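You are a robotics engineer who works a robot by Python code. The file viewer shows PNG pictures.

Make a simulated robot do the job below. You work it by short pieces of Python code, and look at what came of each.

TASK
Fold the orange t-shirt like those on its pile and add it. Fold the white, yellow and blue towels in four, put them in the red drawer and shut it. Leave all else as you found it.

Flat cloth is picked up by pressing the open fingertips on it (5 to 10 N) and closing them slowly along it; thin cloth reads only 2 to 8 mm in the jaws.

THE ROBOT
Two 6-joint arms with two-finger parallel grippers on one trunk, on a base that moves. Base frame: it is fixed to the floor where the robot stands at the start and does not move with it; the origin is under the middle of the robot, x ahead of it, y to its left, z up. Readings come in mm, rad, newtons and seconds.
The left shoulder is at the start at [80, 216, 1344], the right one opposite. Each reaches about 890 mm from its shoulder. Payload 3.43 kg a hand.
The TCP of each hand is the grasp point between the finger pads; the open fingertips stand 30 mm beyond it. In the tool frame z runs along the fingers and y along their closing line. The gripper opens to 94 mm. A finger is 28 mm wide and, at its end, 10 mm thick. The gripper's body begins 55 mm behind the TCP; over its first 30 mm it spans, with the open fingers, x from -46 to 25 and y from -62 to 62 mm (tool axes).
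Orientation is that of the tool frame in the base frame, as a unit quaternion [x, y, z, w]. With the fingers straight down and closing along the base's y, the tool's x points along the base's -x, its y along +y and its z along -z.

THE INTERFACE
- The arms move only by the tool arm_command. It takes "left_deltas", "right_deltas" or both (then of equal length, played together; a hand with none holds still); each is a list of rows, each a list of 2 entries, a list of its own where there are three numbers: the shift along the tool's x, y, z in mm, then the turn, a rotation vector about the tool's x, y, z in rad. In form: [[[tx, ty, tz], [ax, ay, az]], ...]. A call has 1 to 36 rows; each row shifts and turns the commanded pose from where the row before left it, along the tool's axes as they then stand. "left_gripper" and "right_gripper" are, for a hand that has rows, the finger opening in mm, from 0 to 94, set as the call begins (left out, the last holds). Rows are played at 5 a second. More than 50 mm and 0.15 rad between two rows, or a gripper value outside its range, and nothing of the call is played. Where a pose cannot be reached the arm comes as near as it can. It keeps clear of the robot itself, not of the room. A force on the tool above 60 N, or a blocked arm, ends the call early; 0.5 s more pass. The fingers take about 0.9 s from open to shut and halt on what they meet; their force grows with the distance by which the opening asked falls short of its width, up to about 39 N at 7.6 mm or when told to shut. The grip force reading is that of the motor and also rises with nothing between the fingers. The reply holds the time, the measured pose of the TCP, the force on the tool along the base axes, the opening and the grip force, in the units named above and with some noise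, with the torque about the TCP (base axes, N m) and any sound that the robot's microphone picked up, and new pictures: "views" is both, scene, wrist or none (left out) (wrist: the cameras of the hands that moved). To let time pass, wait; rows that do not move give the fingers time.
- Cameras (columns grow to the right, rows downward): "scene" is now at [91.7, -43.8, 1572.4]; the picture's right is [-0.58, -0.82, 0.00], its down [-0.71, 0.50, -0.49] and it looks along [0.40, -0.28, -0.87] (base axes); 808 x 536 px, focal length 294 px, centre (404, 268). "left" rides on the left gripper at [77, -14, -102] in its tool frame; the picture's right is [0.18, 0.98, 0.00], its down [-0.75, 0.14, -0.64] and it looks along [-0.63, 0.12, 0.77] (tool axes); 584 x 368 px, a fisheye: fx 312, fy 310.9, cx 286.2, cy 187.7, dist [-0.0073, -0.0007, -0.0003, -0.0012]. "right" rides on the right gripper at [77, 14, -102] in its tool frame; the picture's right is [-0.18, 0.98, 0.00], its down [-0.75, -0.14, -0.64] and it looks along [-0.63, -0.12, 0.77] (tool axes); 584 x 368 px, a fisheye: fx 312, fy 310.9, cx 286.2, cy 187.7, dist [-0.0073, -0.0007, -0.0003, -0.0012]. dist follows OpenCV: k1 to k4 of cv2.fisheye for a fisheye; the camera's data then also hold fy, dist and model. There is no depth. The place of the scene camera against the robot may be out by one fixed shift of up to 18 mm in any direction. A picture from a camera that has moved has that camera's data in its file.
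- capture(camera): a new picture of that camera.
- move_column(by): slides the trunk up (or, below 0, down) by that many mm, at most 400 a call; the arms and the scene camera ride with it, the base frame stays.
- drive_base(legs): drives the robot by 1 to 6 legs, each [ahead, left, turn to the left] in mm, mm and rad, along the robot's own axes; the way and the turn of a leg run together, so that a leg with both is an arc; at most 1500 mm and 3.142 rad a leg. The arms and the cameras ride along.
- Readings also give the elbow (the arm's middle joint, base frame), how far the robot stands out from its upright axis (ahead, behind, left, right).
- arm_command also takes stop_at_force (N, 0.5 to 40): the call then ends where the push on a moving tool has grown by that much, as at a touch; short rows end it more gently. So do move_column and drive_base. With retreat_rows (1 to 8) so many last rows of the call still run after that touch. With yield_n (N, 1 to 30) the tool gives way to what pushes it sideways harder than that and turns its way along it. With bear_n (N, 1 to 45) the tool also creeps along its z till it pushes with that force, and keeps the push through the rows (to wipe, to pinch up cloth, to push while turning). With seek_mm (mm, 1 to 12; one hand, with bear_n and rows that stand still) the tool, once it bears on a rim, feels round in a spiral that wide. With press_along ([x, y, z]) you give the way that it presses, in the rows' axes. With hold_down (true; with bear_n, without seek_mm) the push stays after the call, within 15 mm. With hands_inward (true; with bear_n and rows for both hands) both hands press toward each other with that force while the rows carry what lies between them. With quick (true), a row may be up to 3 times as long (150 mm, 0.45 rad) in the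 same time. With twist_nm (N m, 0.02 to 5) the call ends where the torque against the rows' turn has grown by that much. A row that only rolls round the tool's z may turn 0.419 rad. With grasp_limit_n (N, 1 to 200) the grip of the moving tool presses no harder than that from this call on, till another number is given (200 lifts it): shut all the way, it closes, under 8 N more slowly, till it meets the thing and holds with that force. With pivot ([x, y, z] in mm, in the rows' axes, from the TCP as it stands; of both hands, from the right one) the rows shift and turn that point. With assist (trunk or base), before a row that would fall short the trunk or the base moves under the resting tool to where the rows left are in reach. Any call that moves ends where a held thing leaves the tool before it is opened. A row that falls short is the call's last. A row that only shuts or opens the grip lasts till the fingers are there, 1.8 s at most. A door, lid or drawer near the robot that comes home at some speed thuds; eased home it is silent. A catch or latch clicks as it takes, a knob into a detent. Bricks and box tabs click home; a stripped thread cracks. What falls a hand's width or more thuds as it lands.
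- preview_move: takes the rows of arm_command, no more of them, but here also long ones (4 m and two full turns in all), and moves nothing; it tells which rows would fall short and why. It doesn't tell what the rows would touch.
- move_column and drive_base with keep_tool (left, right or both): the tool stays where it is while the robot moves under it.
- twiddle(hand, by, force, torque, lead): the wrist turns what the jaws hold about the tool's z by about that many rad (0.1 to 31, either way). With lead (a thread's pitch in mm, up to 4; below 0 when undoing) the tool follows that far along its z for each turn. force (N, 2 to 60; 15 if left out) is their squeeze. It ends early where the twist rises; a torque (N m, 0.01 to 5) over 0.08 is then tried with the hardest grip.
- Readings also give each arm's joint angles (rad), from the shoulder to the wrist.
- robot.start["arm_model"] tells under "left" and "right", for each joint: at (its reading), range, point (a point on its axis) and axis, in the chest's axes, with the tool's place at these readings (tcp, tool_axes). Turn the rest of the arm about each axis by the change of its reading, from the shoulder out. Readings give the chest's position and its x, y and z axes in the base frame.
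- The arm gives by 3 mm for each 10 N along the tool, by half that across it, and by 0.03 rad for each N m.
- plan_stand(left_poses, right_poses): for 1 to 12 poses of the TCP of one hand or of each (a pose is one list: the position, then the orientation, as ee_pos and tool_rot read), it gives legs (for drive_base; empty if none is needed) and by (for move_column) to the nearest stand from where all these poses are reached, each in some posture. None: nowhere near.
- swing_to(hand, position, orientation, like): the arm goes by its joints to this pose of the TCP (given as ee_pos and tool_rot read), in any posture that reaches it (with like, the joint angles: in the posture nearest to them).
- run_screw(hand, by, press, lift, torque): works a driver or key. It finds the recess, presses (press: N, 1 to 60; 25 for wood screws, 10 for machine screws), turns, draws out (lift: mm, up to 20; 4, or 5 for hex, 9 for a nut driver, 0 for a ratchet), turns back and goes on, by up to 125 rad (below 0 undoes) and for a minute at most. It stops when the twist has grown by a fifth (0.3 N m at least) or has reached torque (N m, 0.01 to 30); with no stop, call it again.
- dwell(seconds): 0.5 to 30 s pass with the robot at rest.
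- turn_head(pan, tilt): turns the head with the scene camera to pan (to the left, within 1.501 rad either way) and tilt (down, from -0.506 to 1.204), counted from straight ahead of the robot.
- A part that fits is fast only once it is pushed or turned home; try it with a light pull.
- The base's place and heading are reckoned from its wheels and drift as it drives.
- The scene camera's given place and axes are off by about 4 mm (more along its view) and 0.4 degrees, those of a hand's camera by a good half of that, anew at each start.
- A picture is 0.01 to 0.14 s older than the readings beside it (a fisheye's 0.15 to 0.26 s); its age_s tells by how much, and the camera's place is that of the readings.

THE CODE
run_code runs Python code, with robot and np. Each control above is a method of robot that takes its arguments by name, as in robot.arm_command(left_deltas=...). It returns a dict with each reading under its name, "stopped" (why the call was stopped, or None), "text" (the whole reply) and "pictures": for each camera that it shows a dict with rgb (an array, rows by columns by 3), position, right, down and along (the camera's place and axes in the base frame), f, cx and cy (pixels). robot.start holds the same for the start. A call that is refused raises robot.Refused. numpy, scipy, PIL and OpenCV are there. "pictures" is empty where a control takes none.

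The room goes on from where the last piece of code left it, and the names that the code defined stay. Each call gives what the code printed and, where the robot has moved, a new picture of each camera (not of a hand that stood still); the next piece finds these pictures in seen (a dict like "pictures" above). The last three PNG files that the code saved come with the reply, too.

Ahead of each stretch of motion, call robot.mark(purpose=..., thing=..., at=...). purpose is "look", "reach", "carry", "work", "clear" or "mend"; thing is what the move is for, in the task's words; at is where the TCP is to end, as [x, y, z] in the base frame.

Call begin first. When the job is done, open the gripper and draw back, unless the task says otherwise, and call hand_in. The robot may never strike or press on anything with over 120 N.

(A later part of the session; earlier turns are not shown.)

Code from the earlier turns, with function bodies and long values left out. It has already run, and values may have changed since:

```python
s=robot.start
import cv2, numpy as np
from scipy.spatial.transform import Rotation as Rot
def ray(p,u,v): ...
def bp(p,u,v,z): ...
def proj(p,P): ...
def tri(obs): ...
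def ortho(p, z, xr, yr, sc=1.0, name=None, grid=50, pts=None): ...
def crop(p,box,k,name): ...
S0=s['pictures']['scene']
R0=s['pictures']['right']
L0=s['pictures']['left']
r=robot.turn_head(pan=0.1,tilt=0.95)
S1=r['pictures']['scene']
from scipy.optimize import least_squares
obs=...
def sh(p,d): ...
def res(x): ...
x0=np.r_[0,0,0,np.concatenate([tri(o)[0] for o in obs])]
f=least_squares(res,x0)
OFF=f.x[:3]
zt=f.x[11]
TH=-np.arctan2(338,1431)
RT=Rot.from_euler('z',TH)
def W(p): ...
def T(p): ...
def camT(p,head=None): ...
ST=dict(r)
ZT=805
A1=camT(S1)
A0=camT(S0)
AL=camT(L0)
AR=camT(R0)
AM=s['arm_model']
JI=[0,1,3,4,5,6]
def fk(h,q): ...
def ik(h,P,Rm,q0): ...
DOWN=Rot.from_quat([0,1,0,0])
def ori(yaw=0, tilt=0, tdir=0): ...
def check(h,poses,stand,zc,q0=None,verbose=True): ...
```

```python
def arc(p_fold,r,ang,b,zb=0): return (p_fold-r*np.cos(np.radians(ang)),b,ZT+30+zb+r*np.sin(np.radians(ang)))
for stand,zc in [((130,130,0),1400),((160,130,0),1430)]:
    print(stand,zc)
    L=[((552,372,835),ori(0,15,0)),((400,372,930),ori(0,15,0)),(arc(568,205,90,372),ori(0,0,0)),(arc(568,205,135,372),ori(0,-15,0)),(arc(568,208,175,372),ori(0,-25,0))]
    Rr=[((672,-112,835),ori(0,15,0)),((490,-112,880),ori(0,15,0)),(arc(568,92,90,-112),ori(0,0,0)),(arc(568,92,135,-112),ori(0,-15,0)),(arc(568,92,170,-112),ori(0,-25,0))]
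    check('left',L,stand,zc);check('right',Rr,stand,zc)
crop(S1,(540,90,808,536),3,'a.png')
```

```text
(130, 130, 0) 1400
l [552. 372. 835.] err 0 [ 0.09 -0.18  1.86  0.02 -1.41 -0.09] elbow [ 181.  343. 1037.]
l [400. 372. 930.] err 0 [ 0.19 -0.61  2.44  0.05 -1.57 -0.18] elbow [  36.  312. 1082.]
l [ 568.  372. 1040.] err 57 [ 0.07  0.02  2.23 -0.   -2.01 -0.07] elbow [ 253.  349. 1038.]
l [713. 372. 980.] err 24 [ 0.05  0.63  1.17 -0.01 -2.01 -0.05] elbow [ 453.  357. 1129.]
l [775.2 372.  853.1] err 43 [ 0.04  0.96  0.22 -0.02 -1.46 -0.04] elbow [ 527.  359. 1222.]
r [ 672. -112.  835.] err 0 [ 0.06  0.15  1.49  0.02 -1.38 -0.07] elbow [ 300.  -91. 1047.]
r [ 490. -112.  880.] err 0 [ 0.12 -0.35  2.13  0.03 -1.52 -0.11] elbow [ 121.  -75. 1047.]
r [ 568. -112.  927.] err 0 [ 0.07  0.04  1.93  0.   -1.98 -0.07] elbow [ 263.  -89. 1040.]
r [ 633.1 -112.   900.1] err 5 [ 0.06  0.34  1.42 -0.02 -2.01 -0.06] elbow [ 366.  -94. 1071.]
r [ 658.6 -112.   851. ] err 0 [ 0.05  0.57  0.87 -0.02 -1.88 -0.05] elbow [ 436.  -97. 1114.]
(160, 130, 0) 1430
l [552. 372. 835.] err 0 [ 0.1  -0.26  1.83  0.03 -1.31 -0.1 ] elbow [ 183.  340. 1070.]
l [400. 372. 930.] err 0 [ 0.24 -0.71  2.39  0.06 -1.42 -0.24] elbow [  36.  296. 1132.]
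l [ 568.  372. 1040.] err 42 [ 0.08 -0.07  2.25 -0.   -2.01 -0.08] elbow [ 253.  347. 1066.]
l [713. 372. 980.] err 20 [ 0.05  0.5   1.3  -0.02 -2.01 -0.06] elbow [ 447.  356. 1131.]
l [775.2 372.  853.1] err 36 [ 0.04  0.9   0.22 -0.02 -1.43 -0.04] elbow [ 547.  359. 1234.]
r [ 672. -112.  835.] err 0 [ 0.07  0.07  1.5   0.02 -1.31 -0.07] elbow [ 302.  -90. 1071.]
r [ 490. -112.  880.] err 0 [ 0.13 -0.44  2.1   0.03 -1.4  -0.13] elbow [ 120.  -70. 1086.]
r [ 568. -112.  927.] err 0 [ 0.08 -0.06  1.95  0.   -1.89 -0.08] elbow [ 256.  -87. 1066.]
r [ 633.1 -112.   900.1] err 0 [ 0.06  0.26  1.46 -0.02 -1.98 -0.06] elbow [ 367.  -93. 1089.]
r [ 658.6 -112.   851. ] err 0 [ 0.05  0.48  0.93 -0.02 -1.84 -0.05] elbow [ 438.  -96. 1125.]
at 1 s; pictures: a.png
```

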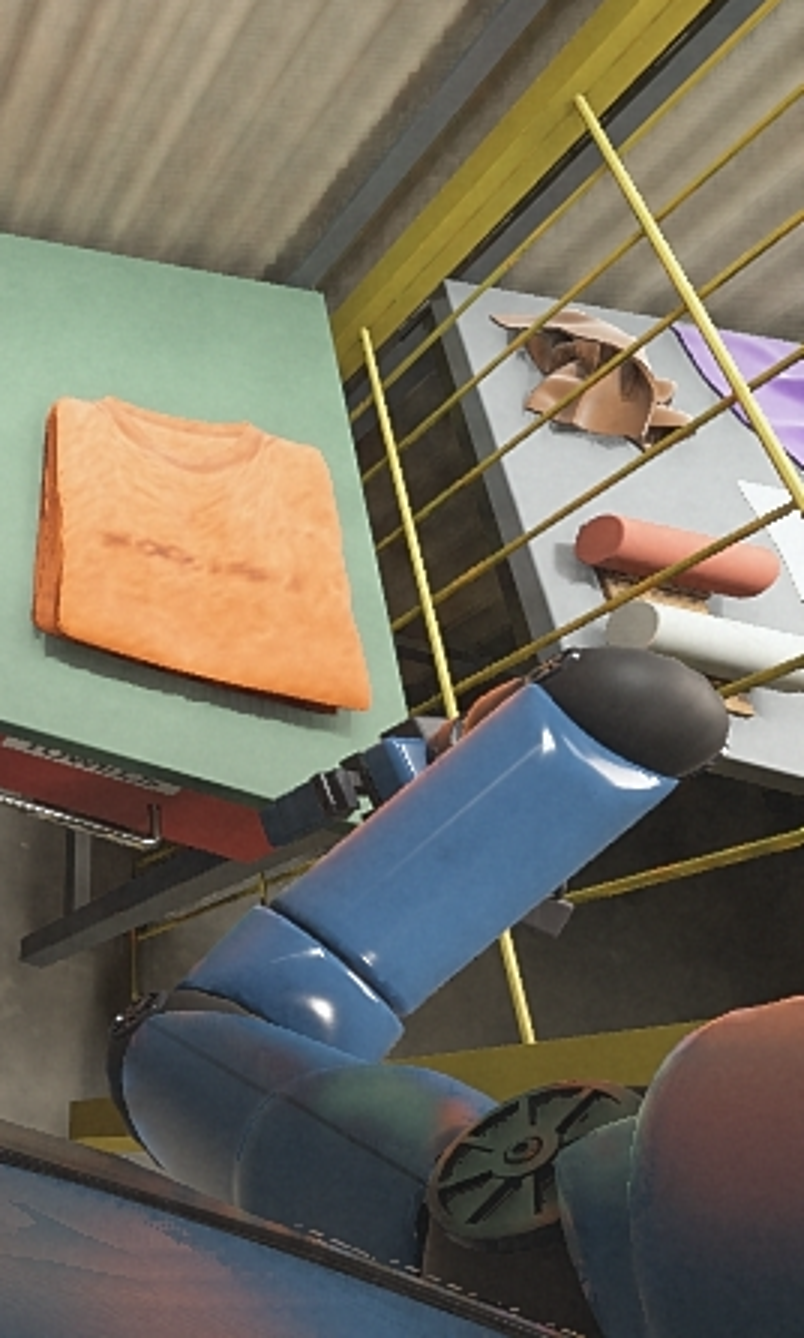

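```python
from scipy.spatial.transform import Slerp
from scipy.interpolate import PchipInterpolator
def upd(r,show=True):
    global ST
    ST={**ST,**{k:v for k,v in r.items() if k not in('pictures',)}}
    if show: status(r)
    return r
def pose(h): return T(ST[h+'_ee_pos']), RT.inv()*Rot.from_quat(ST[h+'_tool_rot'])
def stand():
    x,y,t=ST['robot x, y, heading']; p=T([x,y,0]); return np.array([p[0],p[1],np.degrees(t-TH)])
def status(r=None):
    for h in('left','right'):
        p,R=pose(h); print(' ',h[0],p,'z-ax',np.array2string(R.as_matrix()[:,2],precision=2),'F',T(ST[h+'_contact_force']),'open',ST[h+'_opening'],'gf',ST[h+'_gripper_force'])
    print('  t',ST['time'],'stand',stand(),'chest z',ST['chest position'][2],'stopped:',ST['stopped'], {k:v for k,v in (r or {}).items() if 'sound' in k or 'heard' in k})
def leg_to(a,b,hd,frm=None):
    c=stand() if frm is None else np.array(frm,float); th=np.radians(hd-c[2]); d=Rot.from_euler('z',-c[2],degrees=True).apply([a-c[0],b-c[1],0])[:2]
    if abs(th)>1e-4:
        V=np.array([[np.sin(th),-(1-np.cos(th))],[1-np.cos(th),np.sin(th)]])/th; d=np.linalg.solve(V,d)
    return [float(d[0]),float(d[1]),float(th)]
def drive(a,b,hd,**kw): return upd(robot.drive_base(legs=[leg_to(a,b,hd)],**kw))
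def mark(purpose,thing,at=None):
    if at is None: robot.mark(purpose=purpose,thing=thing)
    else: robot.mark(purpose=purpose,thing=thing,at=[float(v) for v in W(at)])
def cam(n='scene'):
    r=robot.capture(camera=n); p=r['pictures'][n] if 'pictures' in r else r
    return camT(p)
mark('reach','orange t-shirt',(552,372,835))
upd(robot.move_column(by=70))
r=drive(165,130,0)
print(r['text'])
```

```text
l [389.1  28.1 895. ] z-ax [ 0.  0. -1.] F [-0.7  0.4 -1.2] open 94.0 gf 0.1
  r [ 477.9 -442.7  969.3] z-ax [ 0.  0. -1.] F [-1.  -0.2 -0.5] open 94.0 gf 0.1
  t 2.9 stand [-1.4 -1.6 13.3] chest z 1414.1 stopped: None {}
  l [551.3  70.5 895.8] z-ax [ 0.  0. -1.] F [ 2.6 -0.7 -2.3] open 94.0 gf 0.1
  r [ 531.7 -408.1  969.7] z-ax [ 0.  0. -1.] F [-0.9 -0.6  0.1] open 94.0 gf 0.1
  t 5.2 stand [166.8 128.1   0.3] chest z 1414.2 stopped: None {}
time: 5.2
left_ee_pos: [552.7, -58.1, 895.8]
left_tool_rot: [0.113, 0.994, 0.0, 0.001]
left_contact_force: [2.4, -1.3, -2.3]
left_moment: [0.22, 0.22, 0.14]
left_opening: 94.0
left_gripper_force: 0.1
left_joint angles: [-0.738, 0.161, 0.0, 1.644, 0.0, -1.806, 0.738]
left_elbow: [373.0, 202.9, 1063.0]
right_ee_pos: [423.7, -519.4, 969.7]
right_tool_rot: [0.113, 0.994, 0.0, 0.001]
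right_contact_force: [-1.0, -0.4, 0.1]
right_moment: [0.1, -0.07, 0.05]
right_opening: 94.0
right_gripper_force: 0.1
right_joint angles: [0.853, 0.257, 0.0, 1.754, 0.0, -2.009, -0.855]
right_elbow: [282.0, -251.0, 1073.0]
trunk travel left (down, up): [-746.0, 94.0]
robot x, y, heading: [191.8, 86.3, -0.227]
stands out: [440.0, 380.0, 380.0, 600.0]
chest position: [191.1, 88.7, 1414.2]
chest axes: [[0.9744, -0.225, 0.0012], [0.225, 0.9744, 0.0006], [-0.0014, -0.0004, 1.0]]
head pan, tilt: [0.099, 0.951]
at 5 s; pictures: scene, right, left
```

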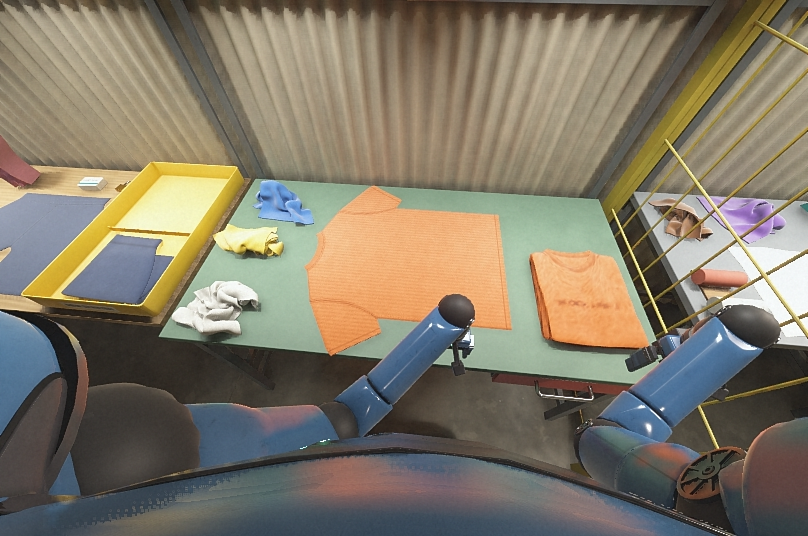

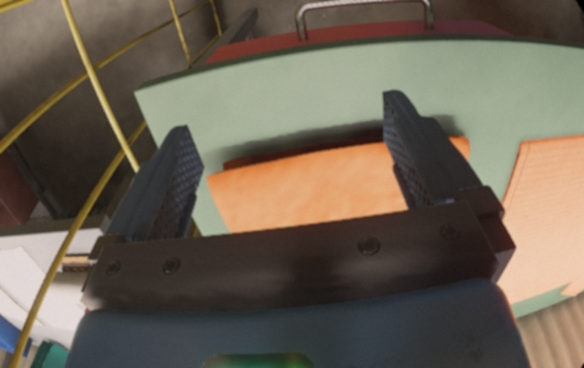

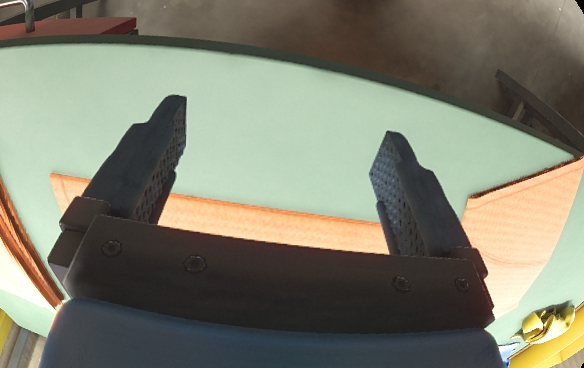

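```python
S2=seen['scene'];R2=seen['right'];L2=seen['left']
B2=camT(S2);BL=camT(L2);BR=camT(R2)
print('hem',tri([(BL,49.7,171.8),(BR,520.5,140.5)]), tri([(BL,49.7,171.8),(BR,520.5,140.5),(AL,46.5,292.5)]))
print('corner',tri([(BR,134,90.5),(AR,136.2,142.2)]))
ortho(B2,ZT,(480,1330),(-620,960),1.05,'a.png')
ortho(BL,ZT,(480,800),(-260,480),2,'b.png')
ortho(BR,ZT,(480,800),(-620,0),2,'c.png')
```

```text
hem (array([ 653.7, -139.3,  806.1]), [1.507859080944323, 1.5078590809444505]) (array([ 653.4, -140.1,  806.4]), [1.8451405104779561, 1.396520788843866, 0.9989804996915953])
corner (array([ 530.1, -565.4,  793.1]), [0.7424698037460724, 0.7424698037460086])
at 5 s; pictures: a.png, b.png, c.png
```

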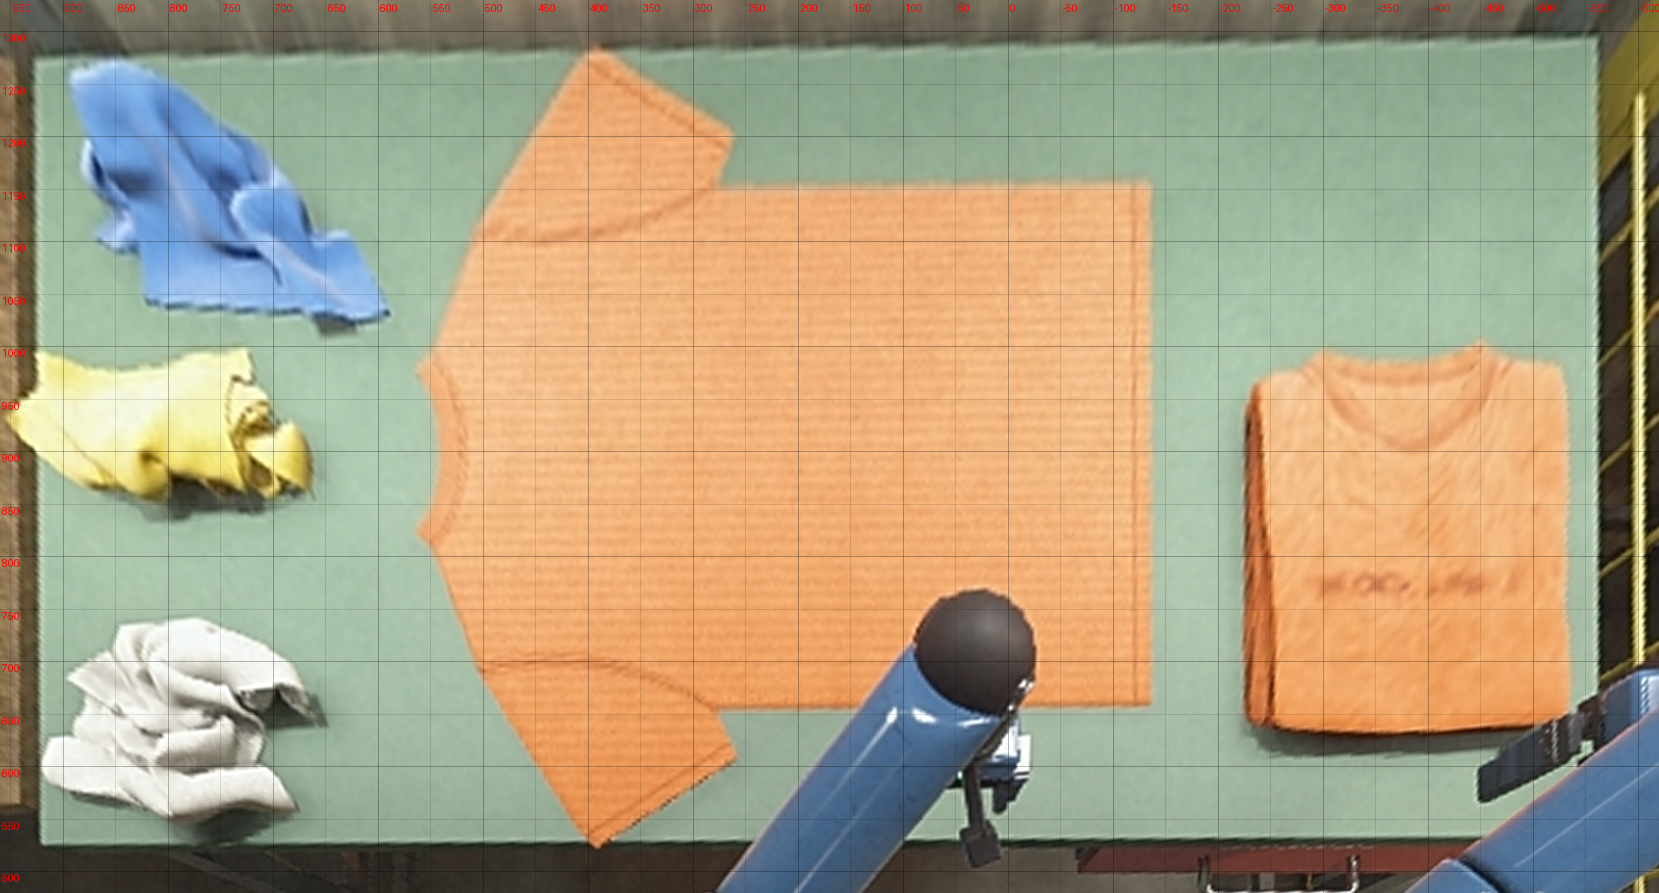

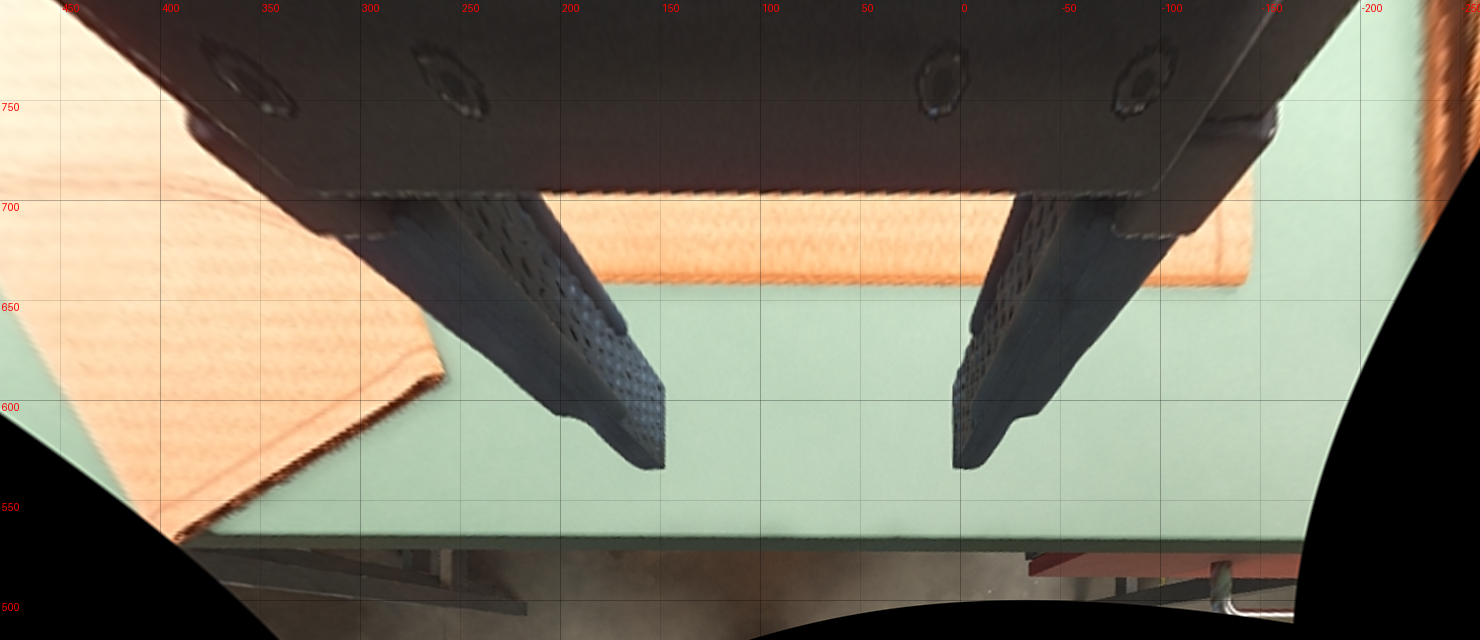

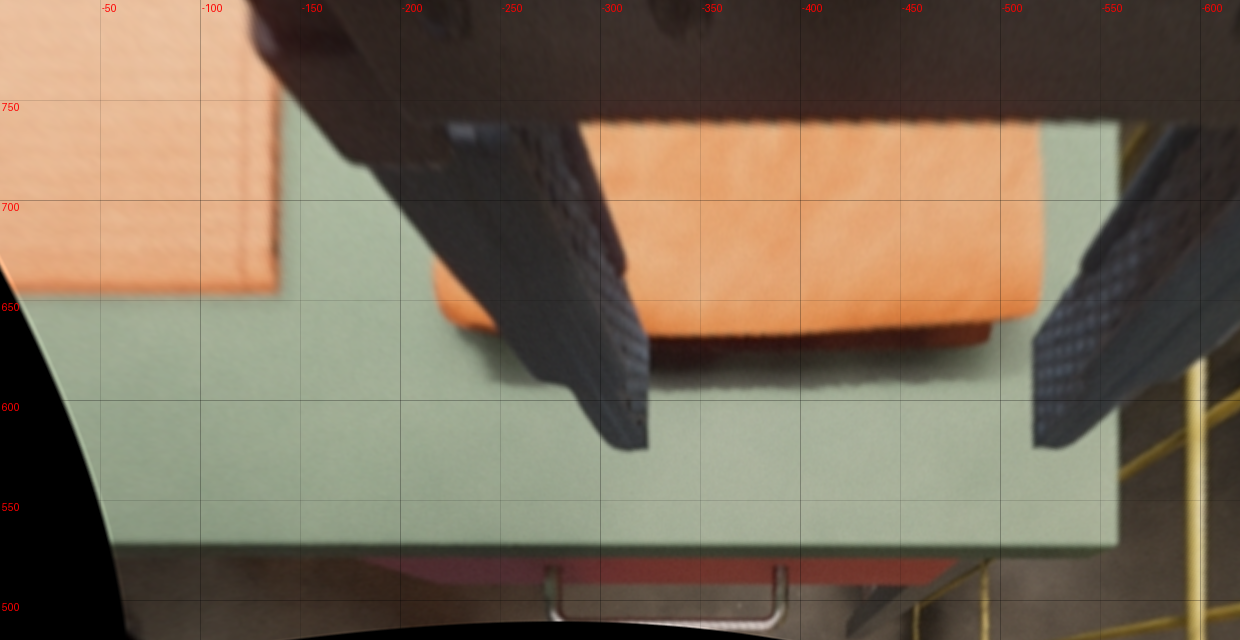

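```python
CMD={}
def cur(h): return pose(h)
def dense(ways,step=40,astep=0.13,nmin=2,ease=True):
    # ways: {hand:[(pos,Rot),...]} same count, first = current pose; returns {hand:[(pos,Rot)]}
    hs=list(ways); m=len(ways[hs[0]]); seg=[]
    for i in range(m-1):
        seg.append(max(max(np.linalg.norm(np.array(ways[h][i+1][0],float)-ways[h][i][0])/step,(ways[h][i+1][1]*ways[h][i][1].inv()).magnitude()/astep) for h in hs)+1e-3)
    u=np.r_[0,np.cumsum(seg)]; n=max(nmin,int(np.ceil(u[-1]))+(1 if ease else 0))
    F={h:(PchipInterpolator(u,np.array([w[0] for w in ways[h]],float)) if m>2 else (lambda t,h=h:np.array(ways[h][0][0],float)+np.outer(t/u[-1],np.array(ways[h][1][0],float)-ways[h][0][0])),Slerp(u,Rot.concatenate([w[1] for w in ways[h]]))) for h in hs}
    while True:
        w=np.ones(n)
        if ease and n>=4: w[0]=.55;w[-1]=.45
        t=np.clip(np.r_[0,np.cumsum(w)]/w.sum()*u[-1],0,u[-1]); out={};ok=True
        for h in hs:
            P=F[h][0](t);R=F[h][1](t)
            if np.linalg.norm(np.diff(P,axis=0),axis=1).max()>49 or (R[1:]*R[:-1].inv()).magnitude().max()>0.147: ok=False
            out[h]=[(P[i],R[i]) for i in range(n+1)]
        if ok: return out
        n+=1
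def rows(ps):
    return [[[float(v) for v in ps[i][1].inv().apply(ps[i+1][0]-ps[i][0])],[float(v) for v in (ps[i][1].inv()*ps[i+1][1]).as_rotvec()]] for i in range(len(ps)-1)]
def mkways(L,R):
    ways={}
    for h,wp in(('left',L),('right',R)):
        if wp is not None:
            c=cur(h); lst=[c]
            for w in wp:
                if len(w)==3: lst.append((np.array(w,float),lst[-1][1]))
                else: lst.append((np.array(w[0],float),w[1]))
            ways[h]=lst
    return ways
def preview(L=None,R=None,step=40):
    d=dense(mkways(L,R),step); k={h+'_deltas':rows(d[h])[:36] for h in d}
    r=robot.preview_move(**k); print(len(d[list(d)[0]])-1,'rows:',r['text'] if isinstance(r,dict) else r); return r
def go(L=None,R=None,gl=None,gr=None,step=40,astep=0.13,hold=0,show=True,ease=True,nmin=2,**kw):
    d=dense(mkways(L,R),step,astep,nmin,ease); rw={h:rows(d[h])+[[[0,0,0],[0,0,0]]]*hold for h in d}; n=len(rw[list(d)[0]])
    for i in range(0,n,36):
        k={h+'_deltas':rw[h][i:i+36] for h in d}
        if i==0:
            if gl is not None: k['left_gripper']=gl
            if gr is not None: k['right_gripper']=gr
        r=upd(robot.arm_command(**k,**kw),False)
        if r['stopped']: break
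    for h in d: CMD[h]=d[h][-1]
    if show:
        status(r); print('  rows',n,'err',{h[0]:pose(h)[0]-d[h][-1][0] for h in d})
        ex=[l for l in r['text'].split('\n') if not l.startswith(('time','left_','right_','trunk','robot x','stands','chest','head'))]
        if ex: print('  ',ex)
    return r
Z0=[[0,0,0],[0,0,0]]
def still(hands,n,gl=None,gr=None,show=True,**kw):
    k={h+'_deltas':[Z0]*n for h in hands}
    if gl is not None: k['left_gripper']=gl
    if gr is not None: k['right_gripper']=gr
    r=upd(robot.arm_command(**k,**kw),show)
    ex=[l for l in r['text'].split('\n') if not l.startswith(('time','left_','right_','trunk','robot x','stands','chest','head'))]
    if ex and show: print('  ',ex)
    return r
ZT=802
Lw=[((556,330,885),ori()),((556,380,850),ori())]
Rw=[((650,-150,900),ori()),((670,-108,850),ori())]
preview(Lw,Rw)
mark('reach','orange t-shirt',(556,380,835))
r=go(Lw,Rw,gl=44,gr=44,step=45)
```

```text
11 rows: every row is in reach
  l [556.9 380.3 849.7] z-ax [ 0.  0. -1.] F [ 0.4  0.5 -0.6] open 44.0 gf 0.1
  r [ 670.3 -107.2  849.4] z-ax [-0. -0. -1.] F [-0.7  0.8  0.1] open 44.0 gf 0.0
  t 7.7 stand [167.  128.1   0.3] chest z 1414.2 stopped: None {}
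  rows 10 err {'l': array([ 0.9,  0.3, -0.3]), 'r': array([ 0.3,  0.8, -0.6])}
   ["left joints allow a turn about the tool's z of: [2.793, -2.967]", "right joints allow a turn about the tool's z of: [2.967, -2.793]"]
at 8 s; pictures: scene, right, left
```

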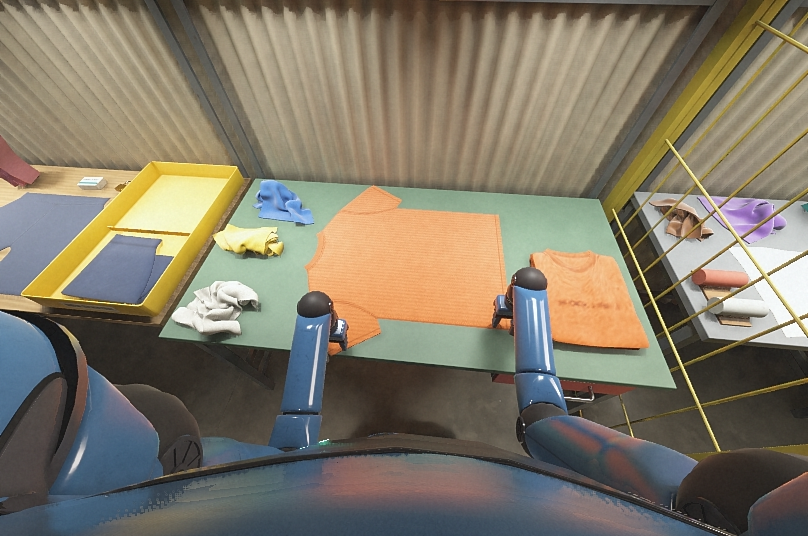

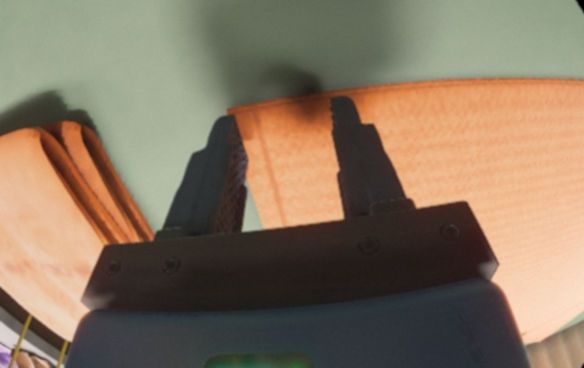

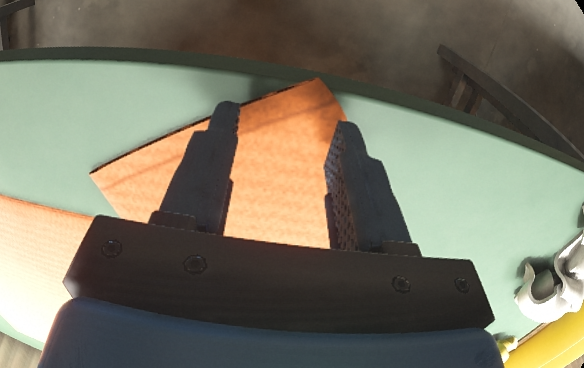

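```python
def hv(h,z=None,name=None,rad=110,sc=4,p=None):
    p=camT(seen[h]) if p is None else p; P,R=pose(h); z=ZT+4 if z is None else z
    o=ST[h+'_opening']/2; M=R.as_matrix(); tip=P+30*M[:,2]
    pts=[tip+sx*14*M[:,0]+sy*(o+k)*M[:,1] for sx in(-1,1) for sy in(-1,1) for k in(0,10)]
    ortho(p,z,(P[0]-rad,P[0]+rad),(P[1]-rad,P[1]+rad),sc,name or h+'.png',grid=25,pts=pts)
hv('left');hv('right')
```

```text
at 8 s; pictures: left.png, right.png
```

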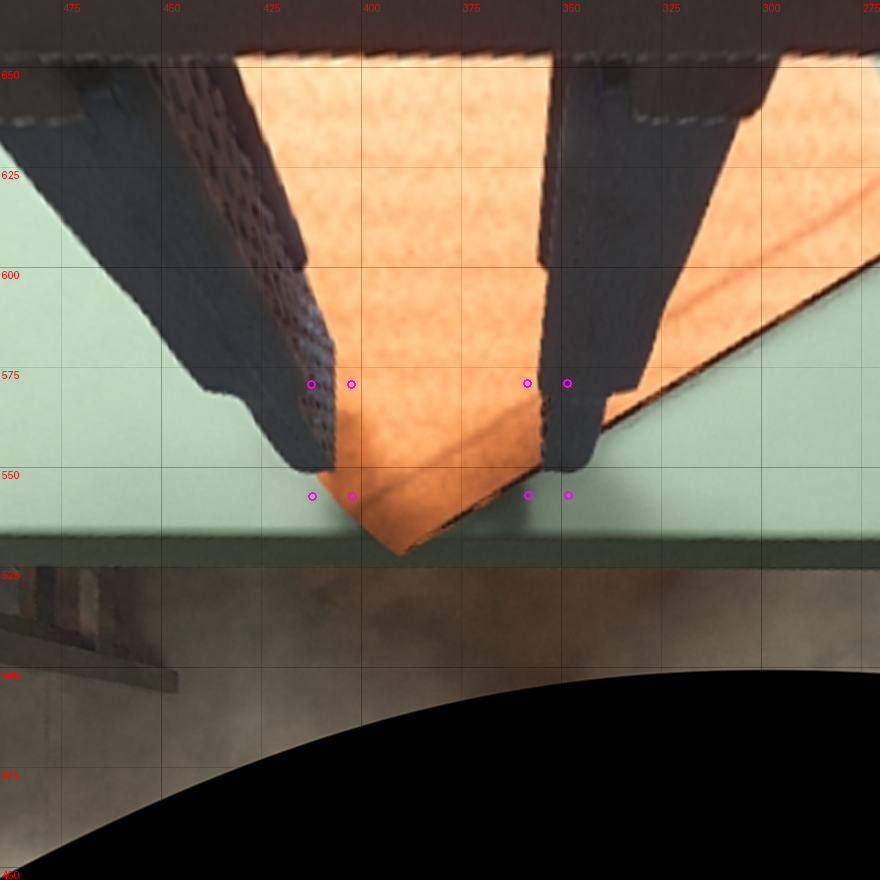

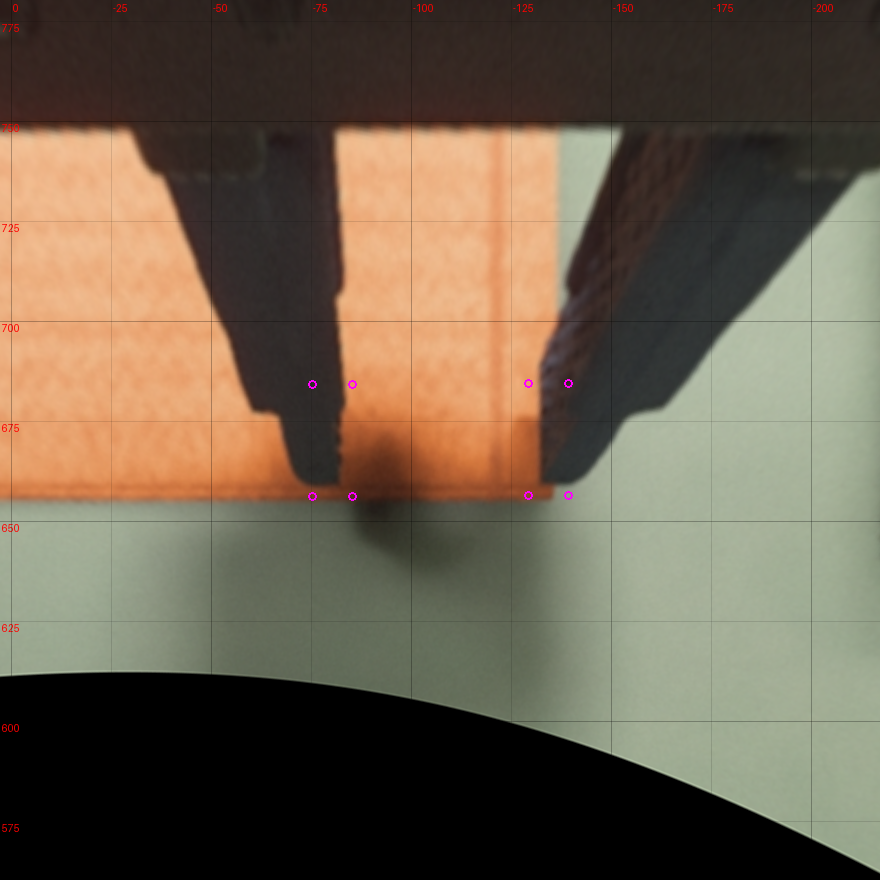

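```python
r=go([((557,383,838),ori())],[((667,-105,838),ori())],show=False)
r=still(['left','right'],3,bear_n=7)
r=still(['left','right'],7,gl=0,gr=0,bear_n=7,grasp_limit_n=35)
```

```text
l [557.3 383.9 832.3] z-ax [ 0. -0. -1.] F [0.4 0.4 9.9] open 43.8 gf 0.1
  r [ 667.9 -105.1  832.5] z-ax [ 0.  0. -1.] F [-0.  -0.7  5.2] open 44.0 gf 0.5
  t 9.7 stand [167.  128.2   0.3] chest z 1414.4 stopped: None {}
   ["left joints allow a turn about the tool's z of: [2.793, -3.142]", "right joints allow a turn about the tool's z of: [2.967, -2.967]"]
  l [557.3 383.4 832.5] z-ax [ 0. -0. -1.] F [2.3 1.5 6.2] open 3.6 gf 39.2
  r [ 667.7 -105.1  832.2] z-ax [ 0.01  0.   -1.  ] F [-1.7 -0.4  9. ] open 3.4 gf 36.9
  t 12.6 stand [167.  128.2   0.3] chest z 1414.2 stopped: None {}
   ["left joints allow a turn about the tool's z of: [2.793, -3.142]", "right joints allow a turn about the tool's z of: [2.967, -2.967]"]
at 13 s; pictures: scene, right, left
```

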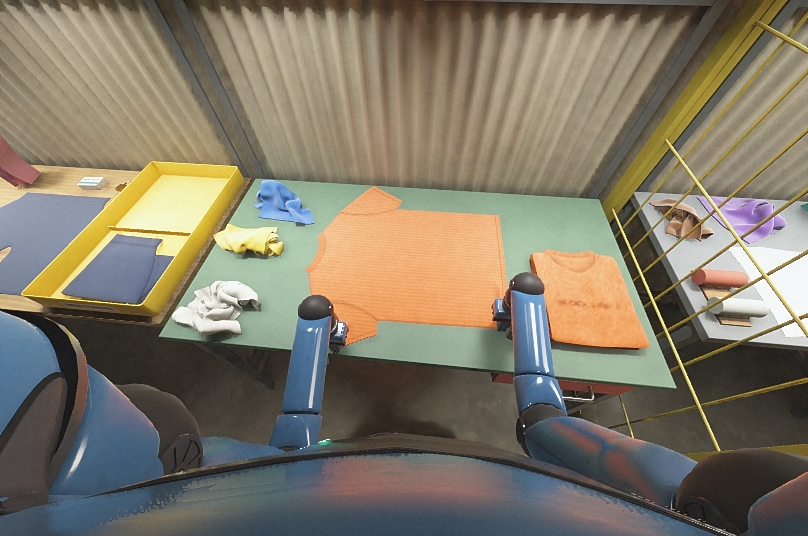

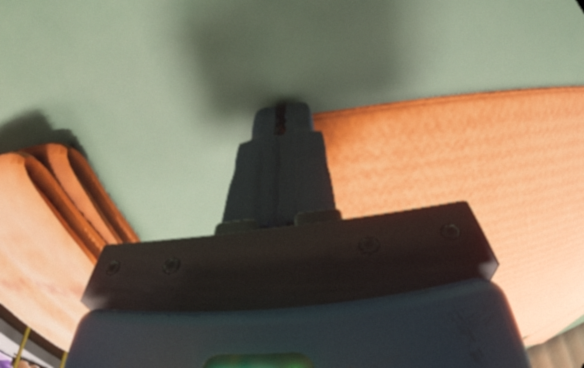

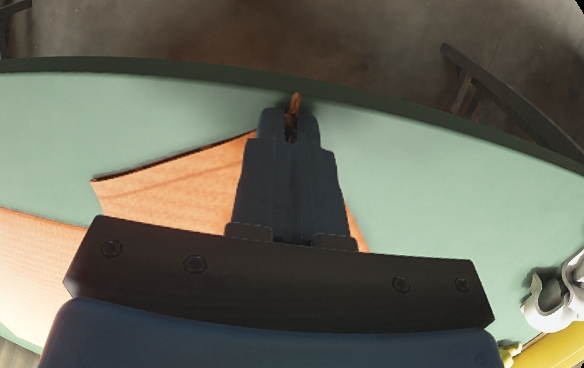

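```python
Lw=[((540,378,856),ori()),((362,374,880),ori(0,3,0))]
Rw=[((650,-102,852),ori()),((470,-100,868),ori(0,3,0))]
preview(Lw,Rw,step=22)
mark('work','orange t-shirt',(362,374,880))
r=go(Lw,Rw,step=22)
def top(ar=(480,1330),br=(-620,960),sc=1.05,z=None,name='top.png',pts=None,p=None):
    p=cam() if p is None else p; ortho(p,ZT+4 if z is None else z,ar,br,sc,name,pts=pts); return p
p=top((330,1200),(-300,700),1.3)
```

```text
11 rows: every row is in reach
  l [363.4 373.7 878. ] z-ax [ 0.04  0.   -1.  ] F [ 1.5 -0.4 -1.8] open 3.6 gf 39.5
  r [469.7 -99.8 866.8] z-ax [ 0.04  0.   -1.  ] F [-1.8 -0.2  0.5] open 3.2 gf 36.1
  t 15.7 stand [167.  128.2   0.3] chest z 1414.2 stopped: None {}
  rows 11 err {'l': array([ 1.4, -0.3, -2. ]), 'r': array([-0.3,  0.2, -1.2])}
   ["left joints allow a turn about the tool's z of: [2.793, -3.142]", "right joints allow a turn about the tool's z of: [2.967, -2.793]"]
at 16 s; pictures: scene, right, left, top.png
```

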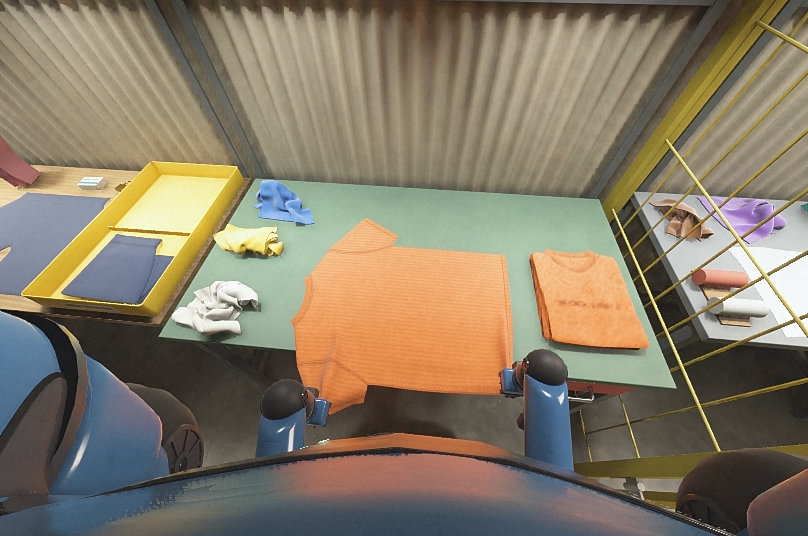

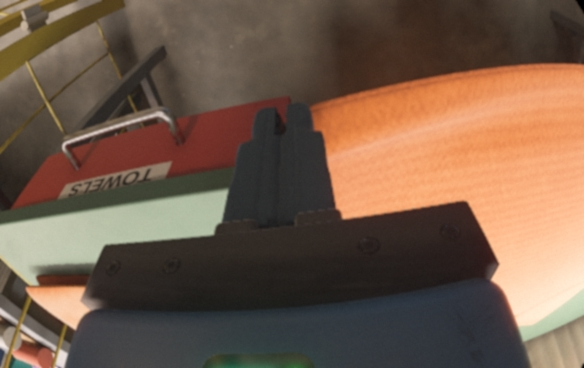

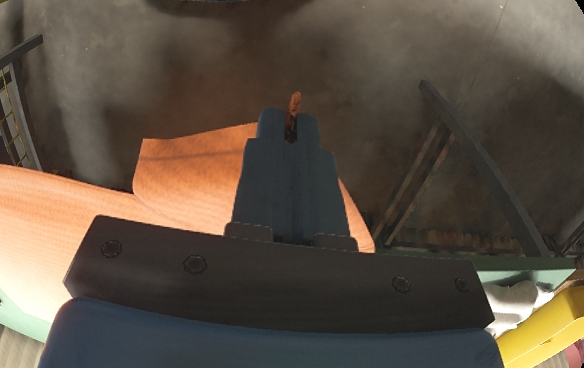

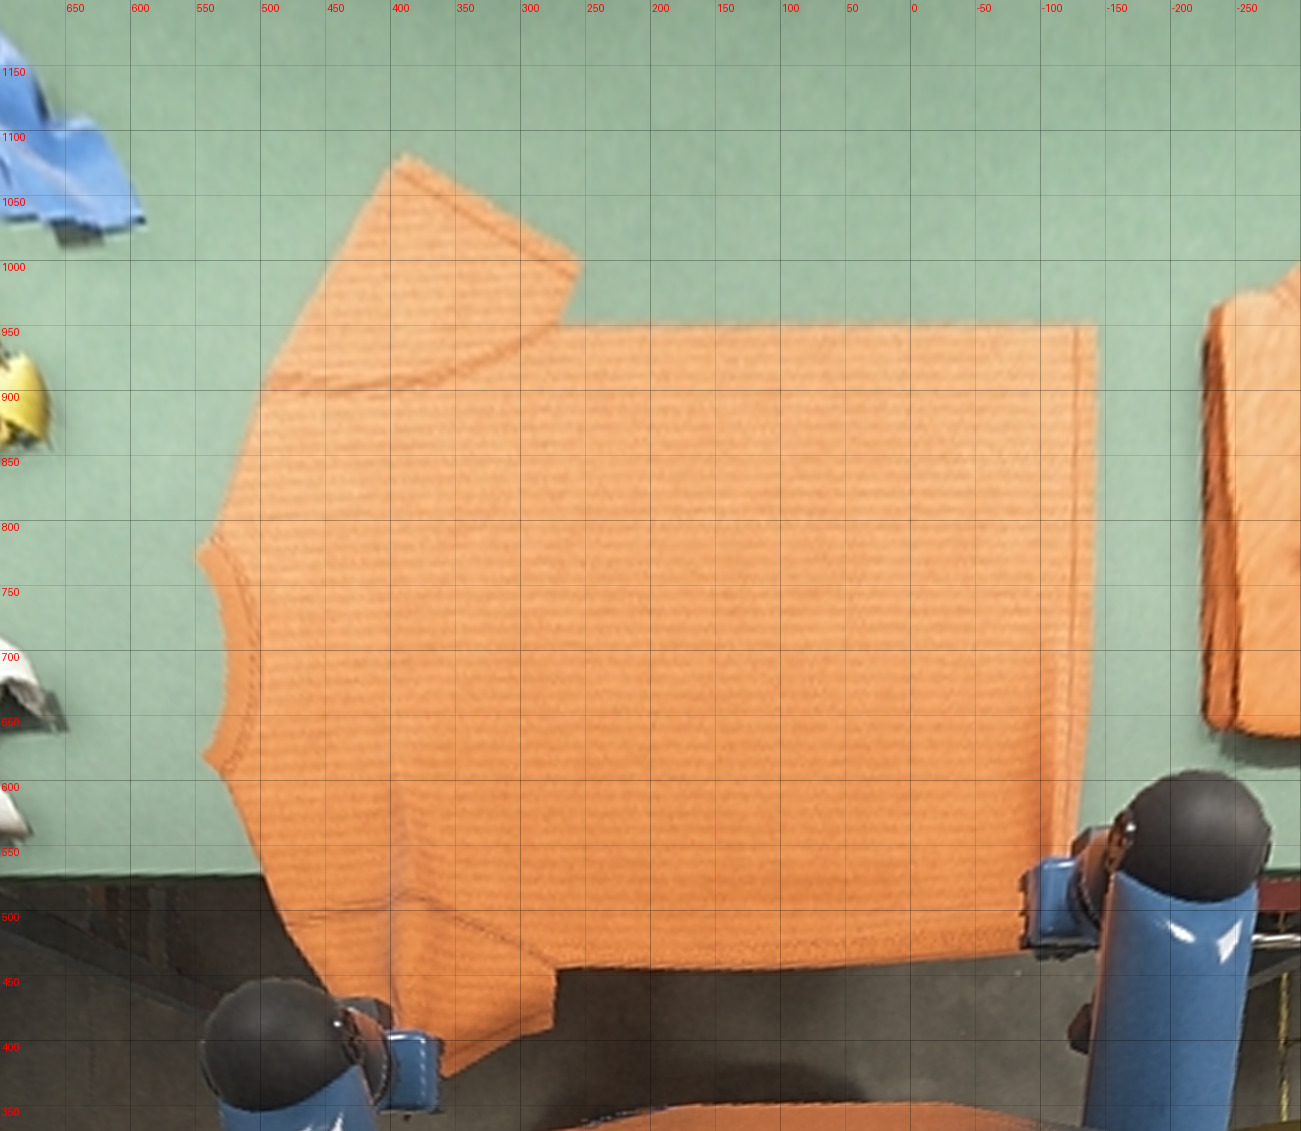

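```python
def tip(p,R): return (np.array(p,float)-30*R.as_matrix()[:,2],R)
Lw=[tip((440,374,915),ori(0,3,0)),tip((560,374,948),ori(0,0,0)),tip((670,374,905),ori(0,-10,0)),tip((738,374,835),ori(0,-16,0))]
Rw=[tip((505,-100,864),ori(0,0,0)),tip((560,-100,876),ori(0,-8,0)),tip((602,-100,858),ori(0,-20,0)),tip((625,-100,828),ori(0,-28,0))]
pr=preview(Lw,Rw,step=26)
if 'every row' in pr['text']:
    mark('work','orange t-shirt',Lw[-1][0])
    r=go(Lw,Rw,step=26)
    p=top((430,1150),(-300,700),1.5)
```

```text
19 rows: left hand would fall short: row 7, 8, 9, 10, 11 (row 7: joint 5 at its end (1 is at the shoulder); short by 10.0 mm and 0.017 rad; another posture of the arm reaches the last pose; with assist the robot looks for a place from which the rows are in reach)
right hand would fall short: row 11, 12, 13, 14 (row 11: joint 5 at its end (1 is at the shoulder); short by 10.0 mm and 0.052 rad; another posture of the arm reaches the last pose; with assist the robot looks for a place from which the rows are in reach)
at 16 s; pictures: scene
```

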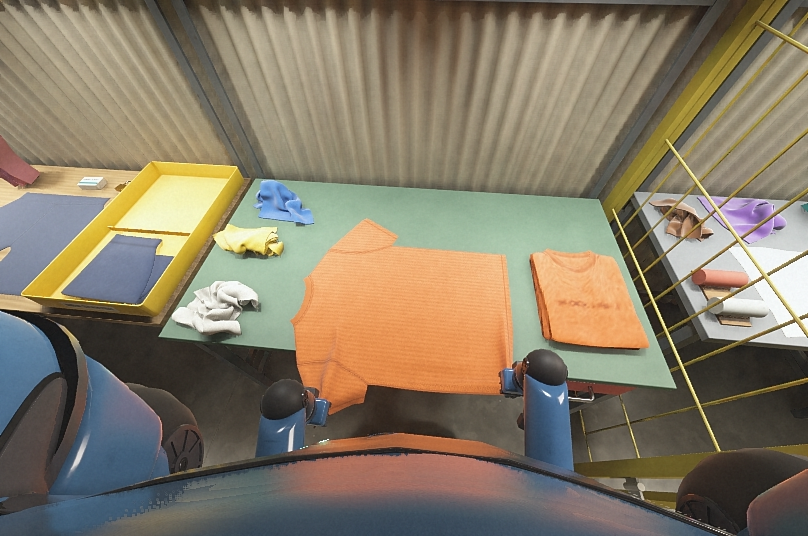

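```python
def chk(L=None,R=None,st=None,zc=None,step=60,start=None,v=False):
    st=stand() if st is None else st; zc=ST['chest position'][2] if zc is None else zc
    ways=mkways(L,R)
    if start=='none': ways={h:w[1:] for h,w in ways.items()}
    d=dense(ways,step,0.14,2,False)
    for h in d:
        o=check(h,d[h],st,zc,q0=ST[h+'_joint angles'] if start is None else None,verbose=v)
        Q=np.array([x[1][JI] for x in o]); E=np.array([x[0] for x in o]); el=np.array([x[2] for x in o])
        print(h[0],'maxerr %.0f'%E.max(),'bad',[i for i in range(len(E)) if E[i]>2],'/',len(E),'qmin',np.array2string(Q.min(0),precision=2),'qmax',np.array2string(Q.max(0),precision=2),'elbow zmin %.0f'%el[:,2].min())
Lw=[tip((440,374,905),ori(0,8,0)),tip((560,374,935),ori(0,5,0)),tip((670,374,900),ori(0,-6,0)),tip((738,374,835),ori(0,-16,0))]
Rw=[tip((505,-100,862),ori(0,0,0)),tip((560,-100,872),ori(0,-5,0)),tip((602,-100,856),ori(0,-14,0)),tip((625,-100,828),ori(0,-24,0))]
chk(Lw,Rw)
pr=preview(Lw,Rw,step=26)
if 'every row' in pr['text']:
    mark('work','orange t-shirt',Lw[-1][0])
    r=go(Lw,Rw,step=26)
    p=top((430,1150),(-300,700),1.5)
```

```text
l maxerr 2 bad [6] / 11 qmin [ 0.05 -0.7   0.75 -0.01 -2.01 -0.26] qmax [ 0.25  0.66  2.39  0.02 -1.55 -0.05] elbow zmin 1050
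r maxerr 0 bad [] / 11 qmin [ 0.03 -0.4   1.21 -0.01 -2.   -0.06] qmax [ 0.07  0.34  2.11  0.   -1.67 -0.03] elbow zmin 1050
18 rows: every row is in reach
  l [746.8 375.2 863.8] z-ax [-0.28 -0.01 -0.96] F [ 1.3 -0.2 -0.8] open 3.6 gf 38.1
  r [ 637.9 -100.2  856.2] z-ax [-0.4   0.   -0.92] F [-1.4 -1.4 -1. ] open 3.2 gf 35.8
  t 20.5 stand [167.  128.2   0.3] chest z 1414.2 stopped: None {}
  rows 18 err {'l': array([ 0.6,  1.2, -0. ]), 'r': array([ 0.7, -0.2,  0.8])}
   ["left joints allow a turn about the tool's z of: [2.967, -2.967]", "right joints allow a turn about the tool's z of: [2.967, -2.967]"]
at 21 s; pictures: scene, right, left, top.png
```

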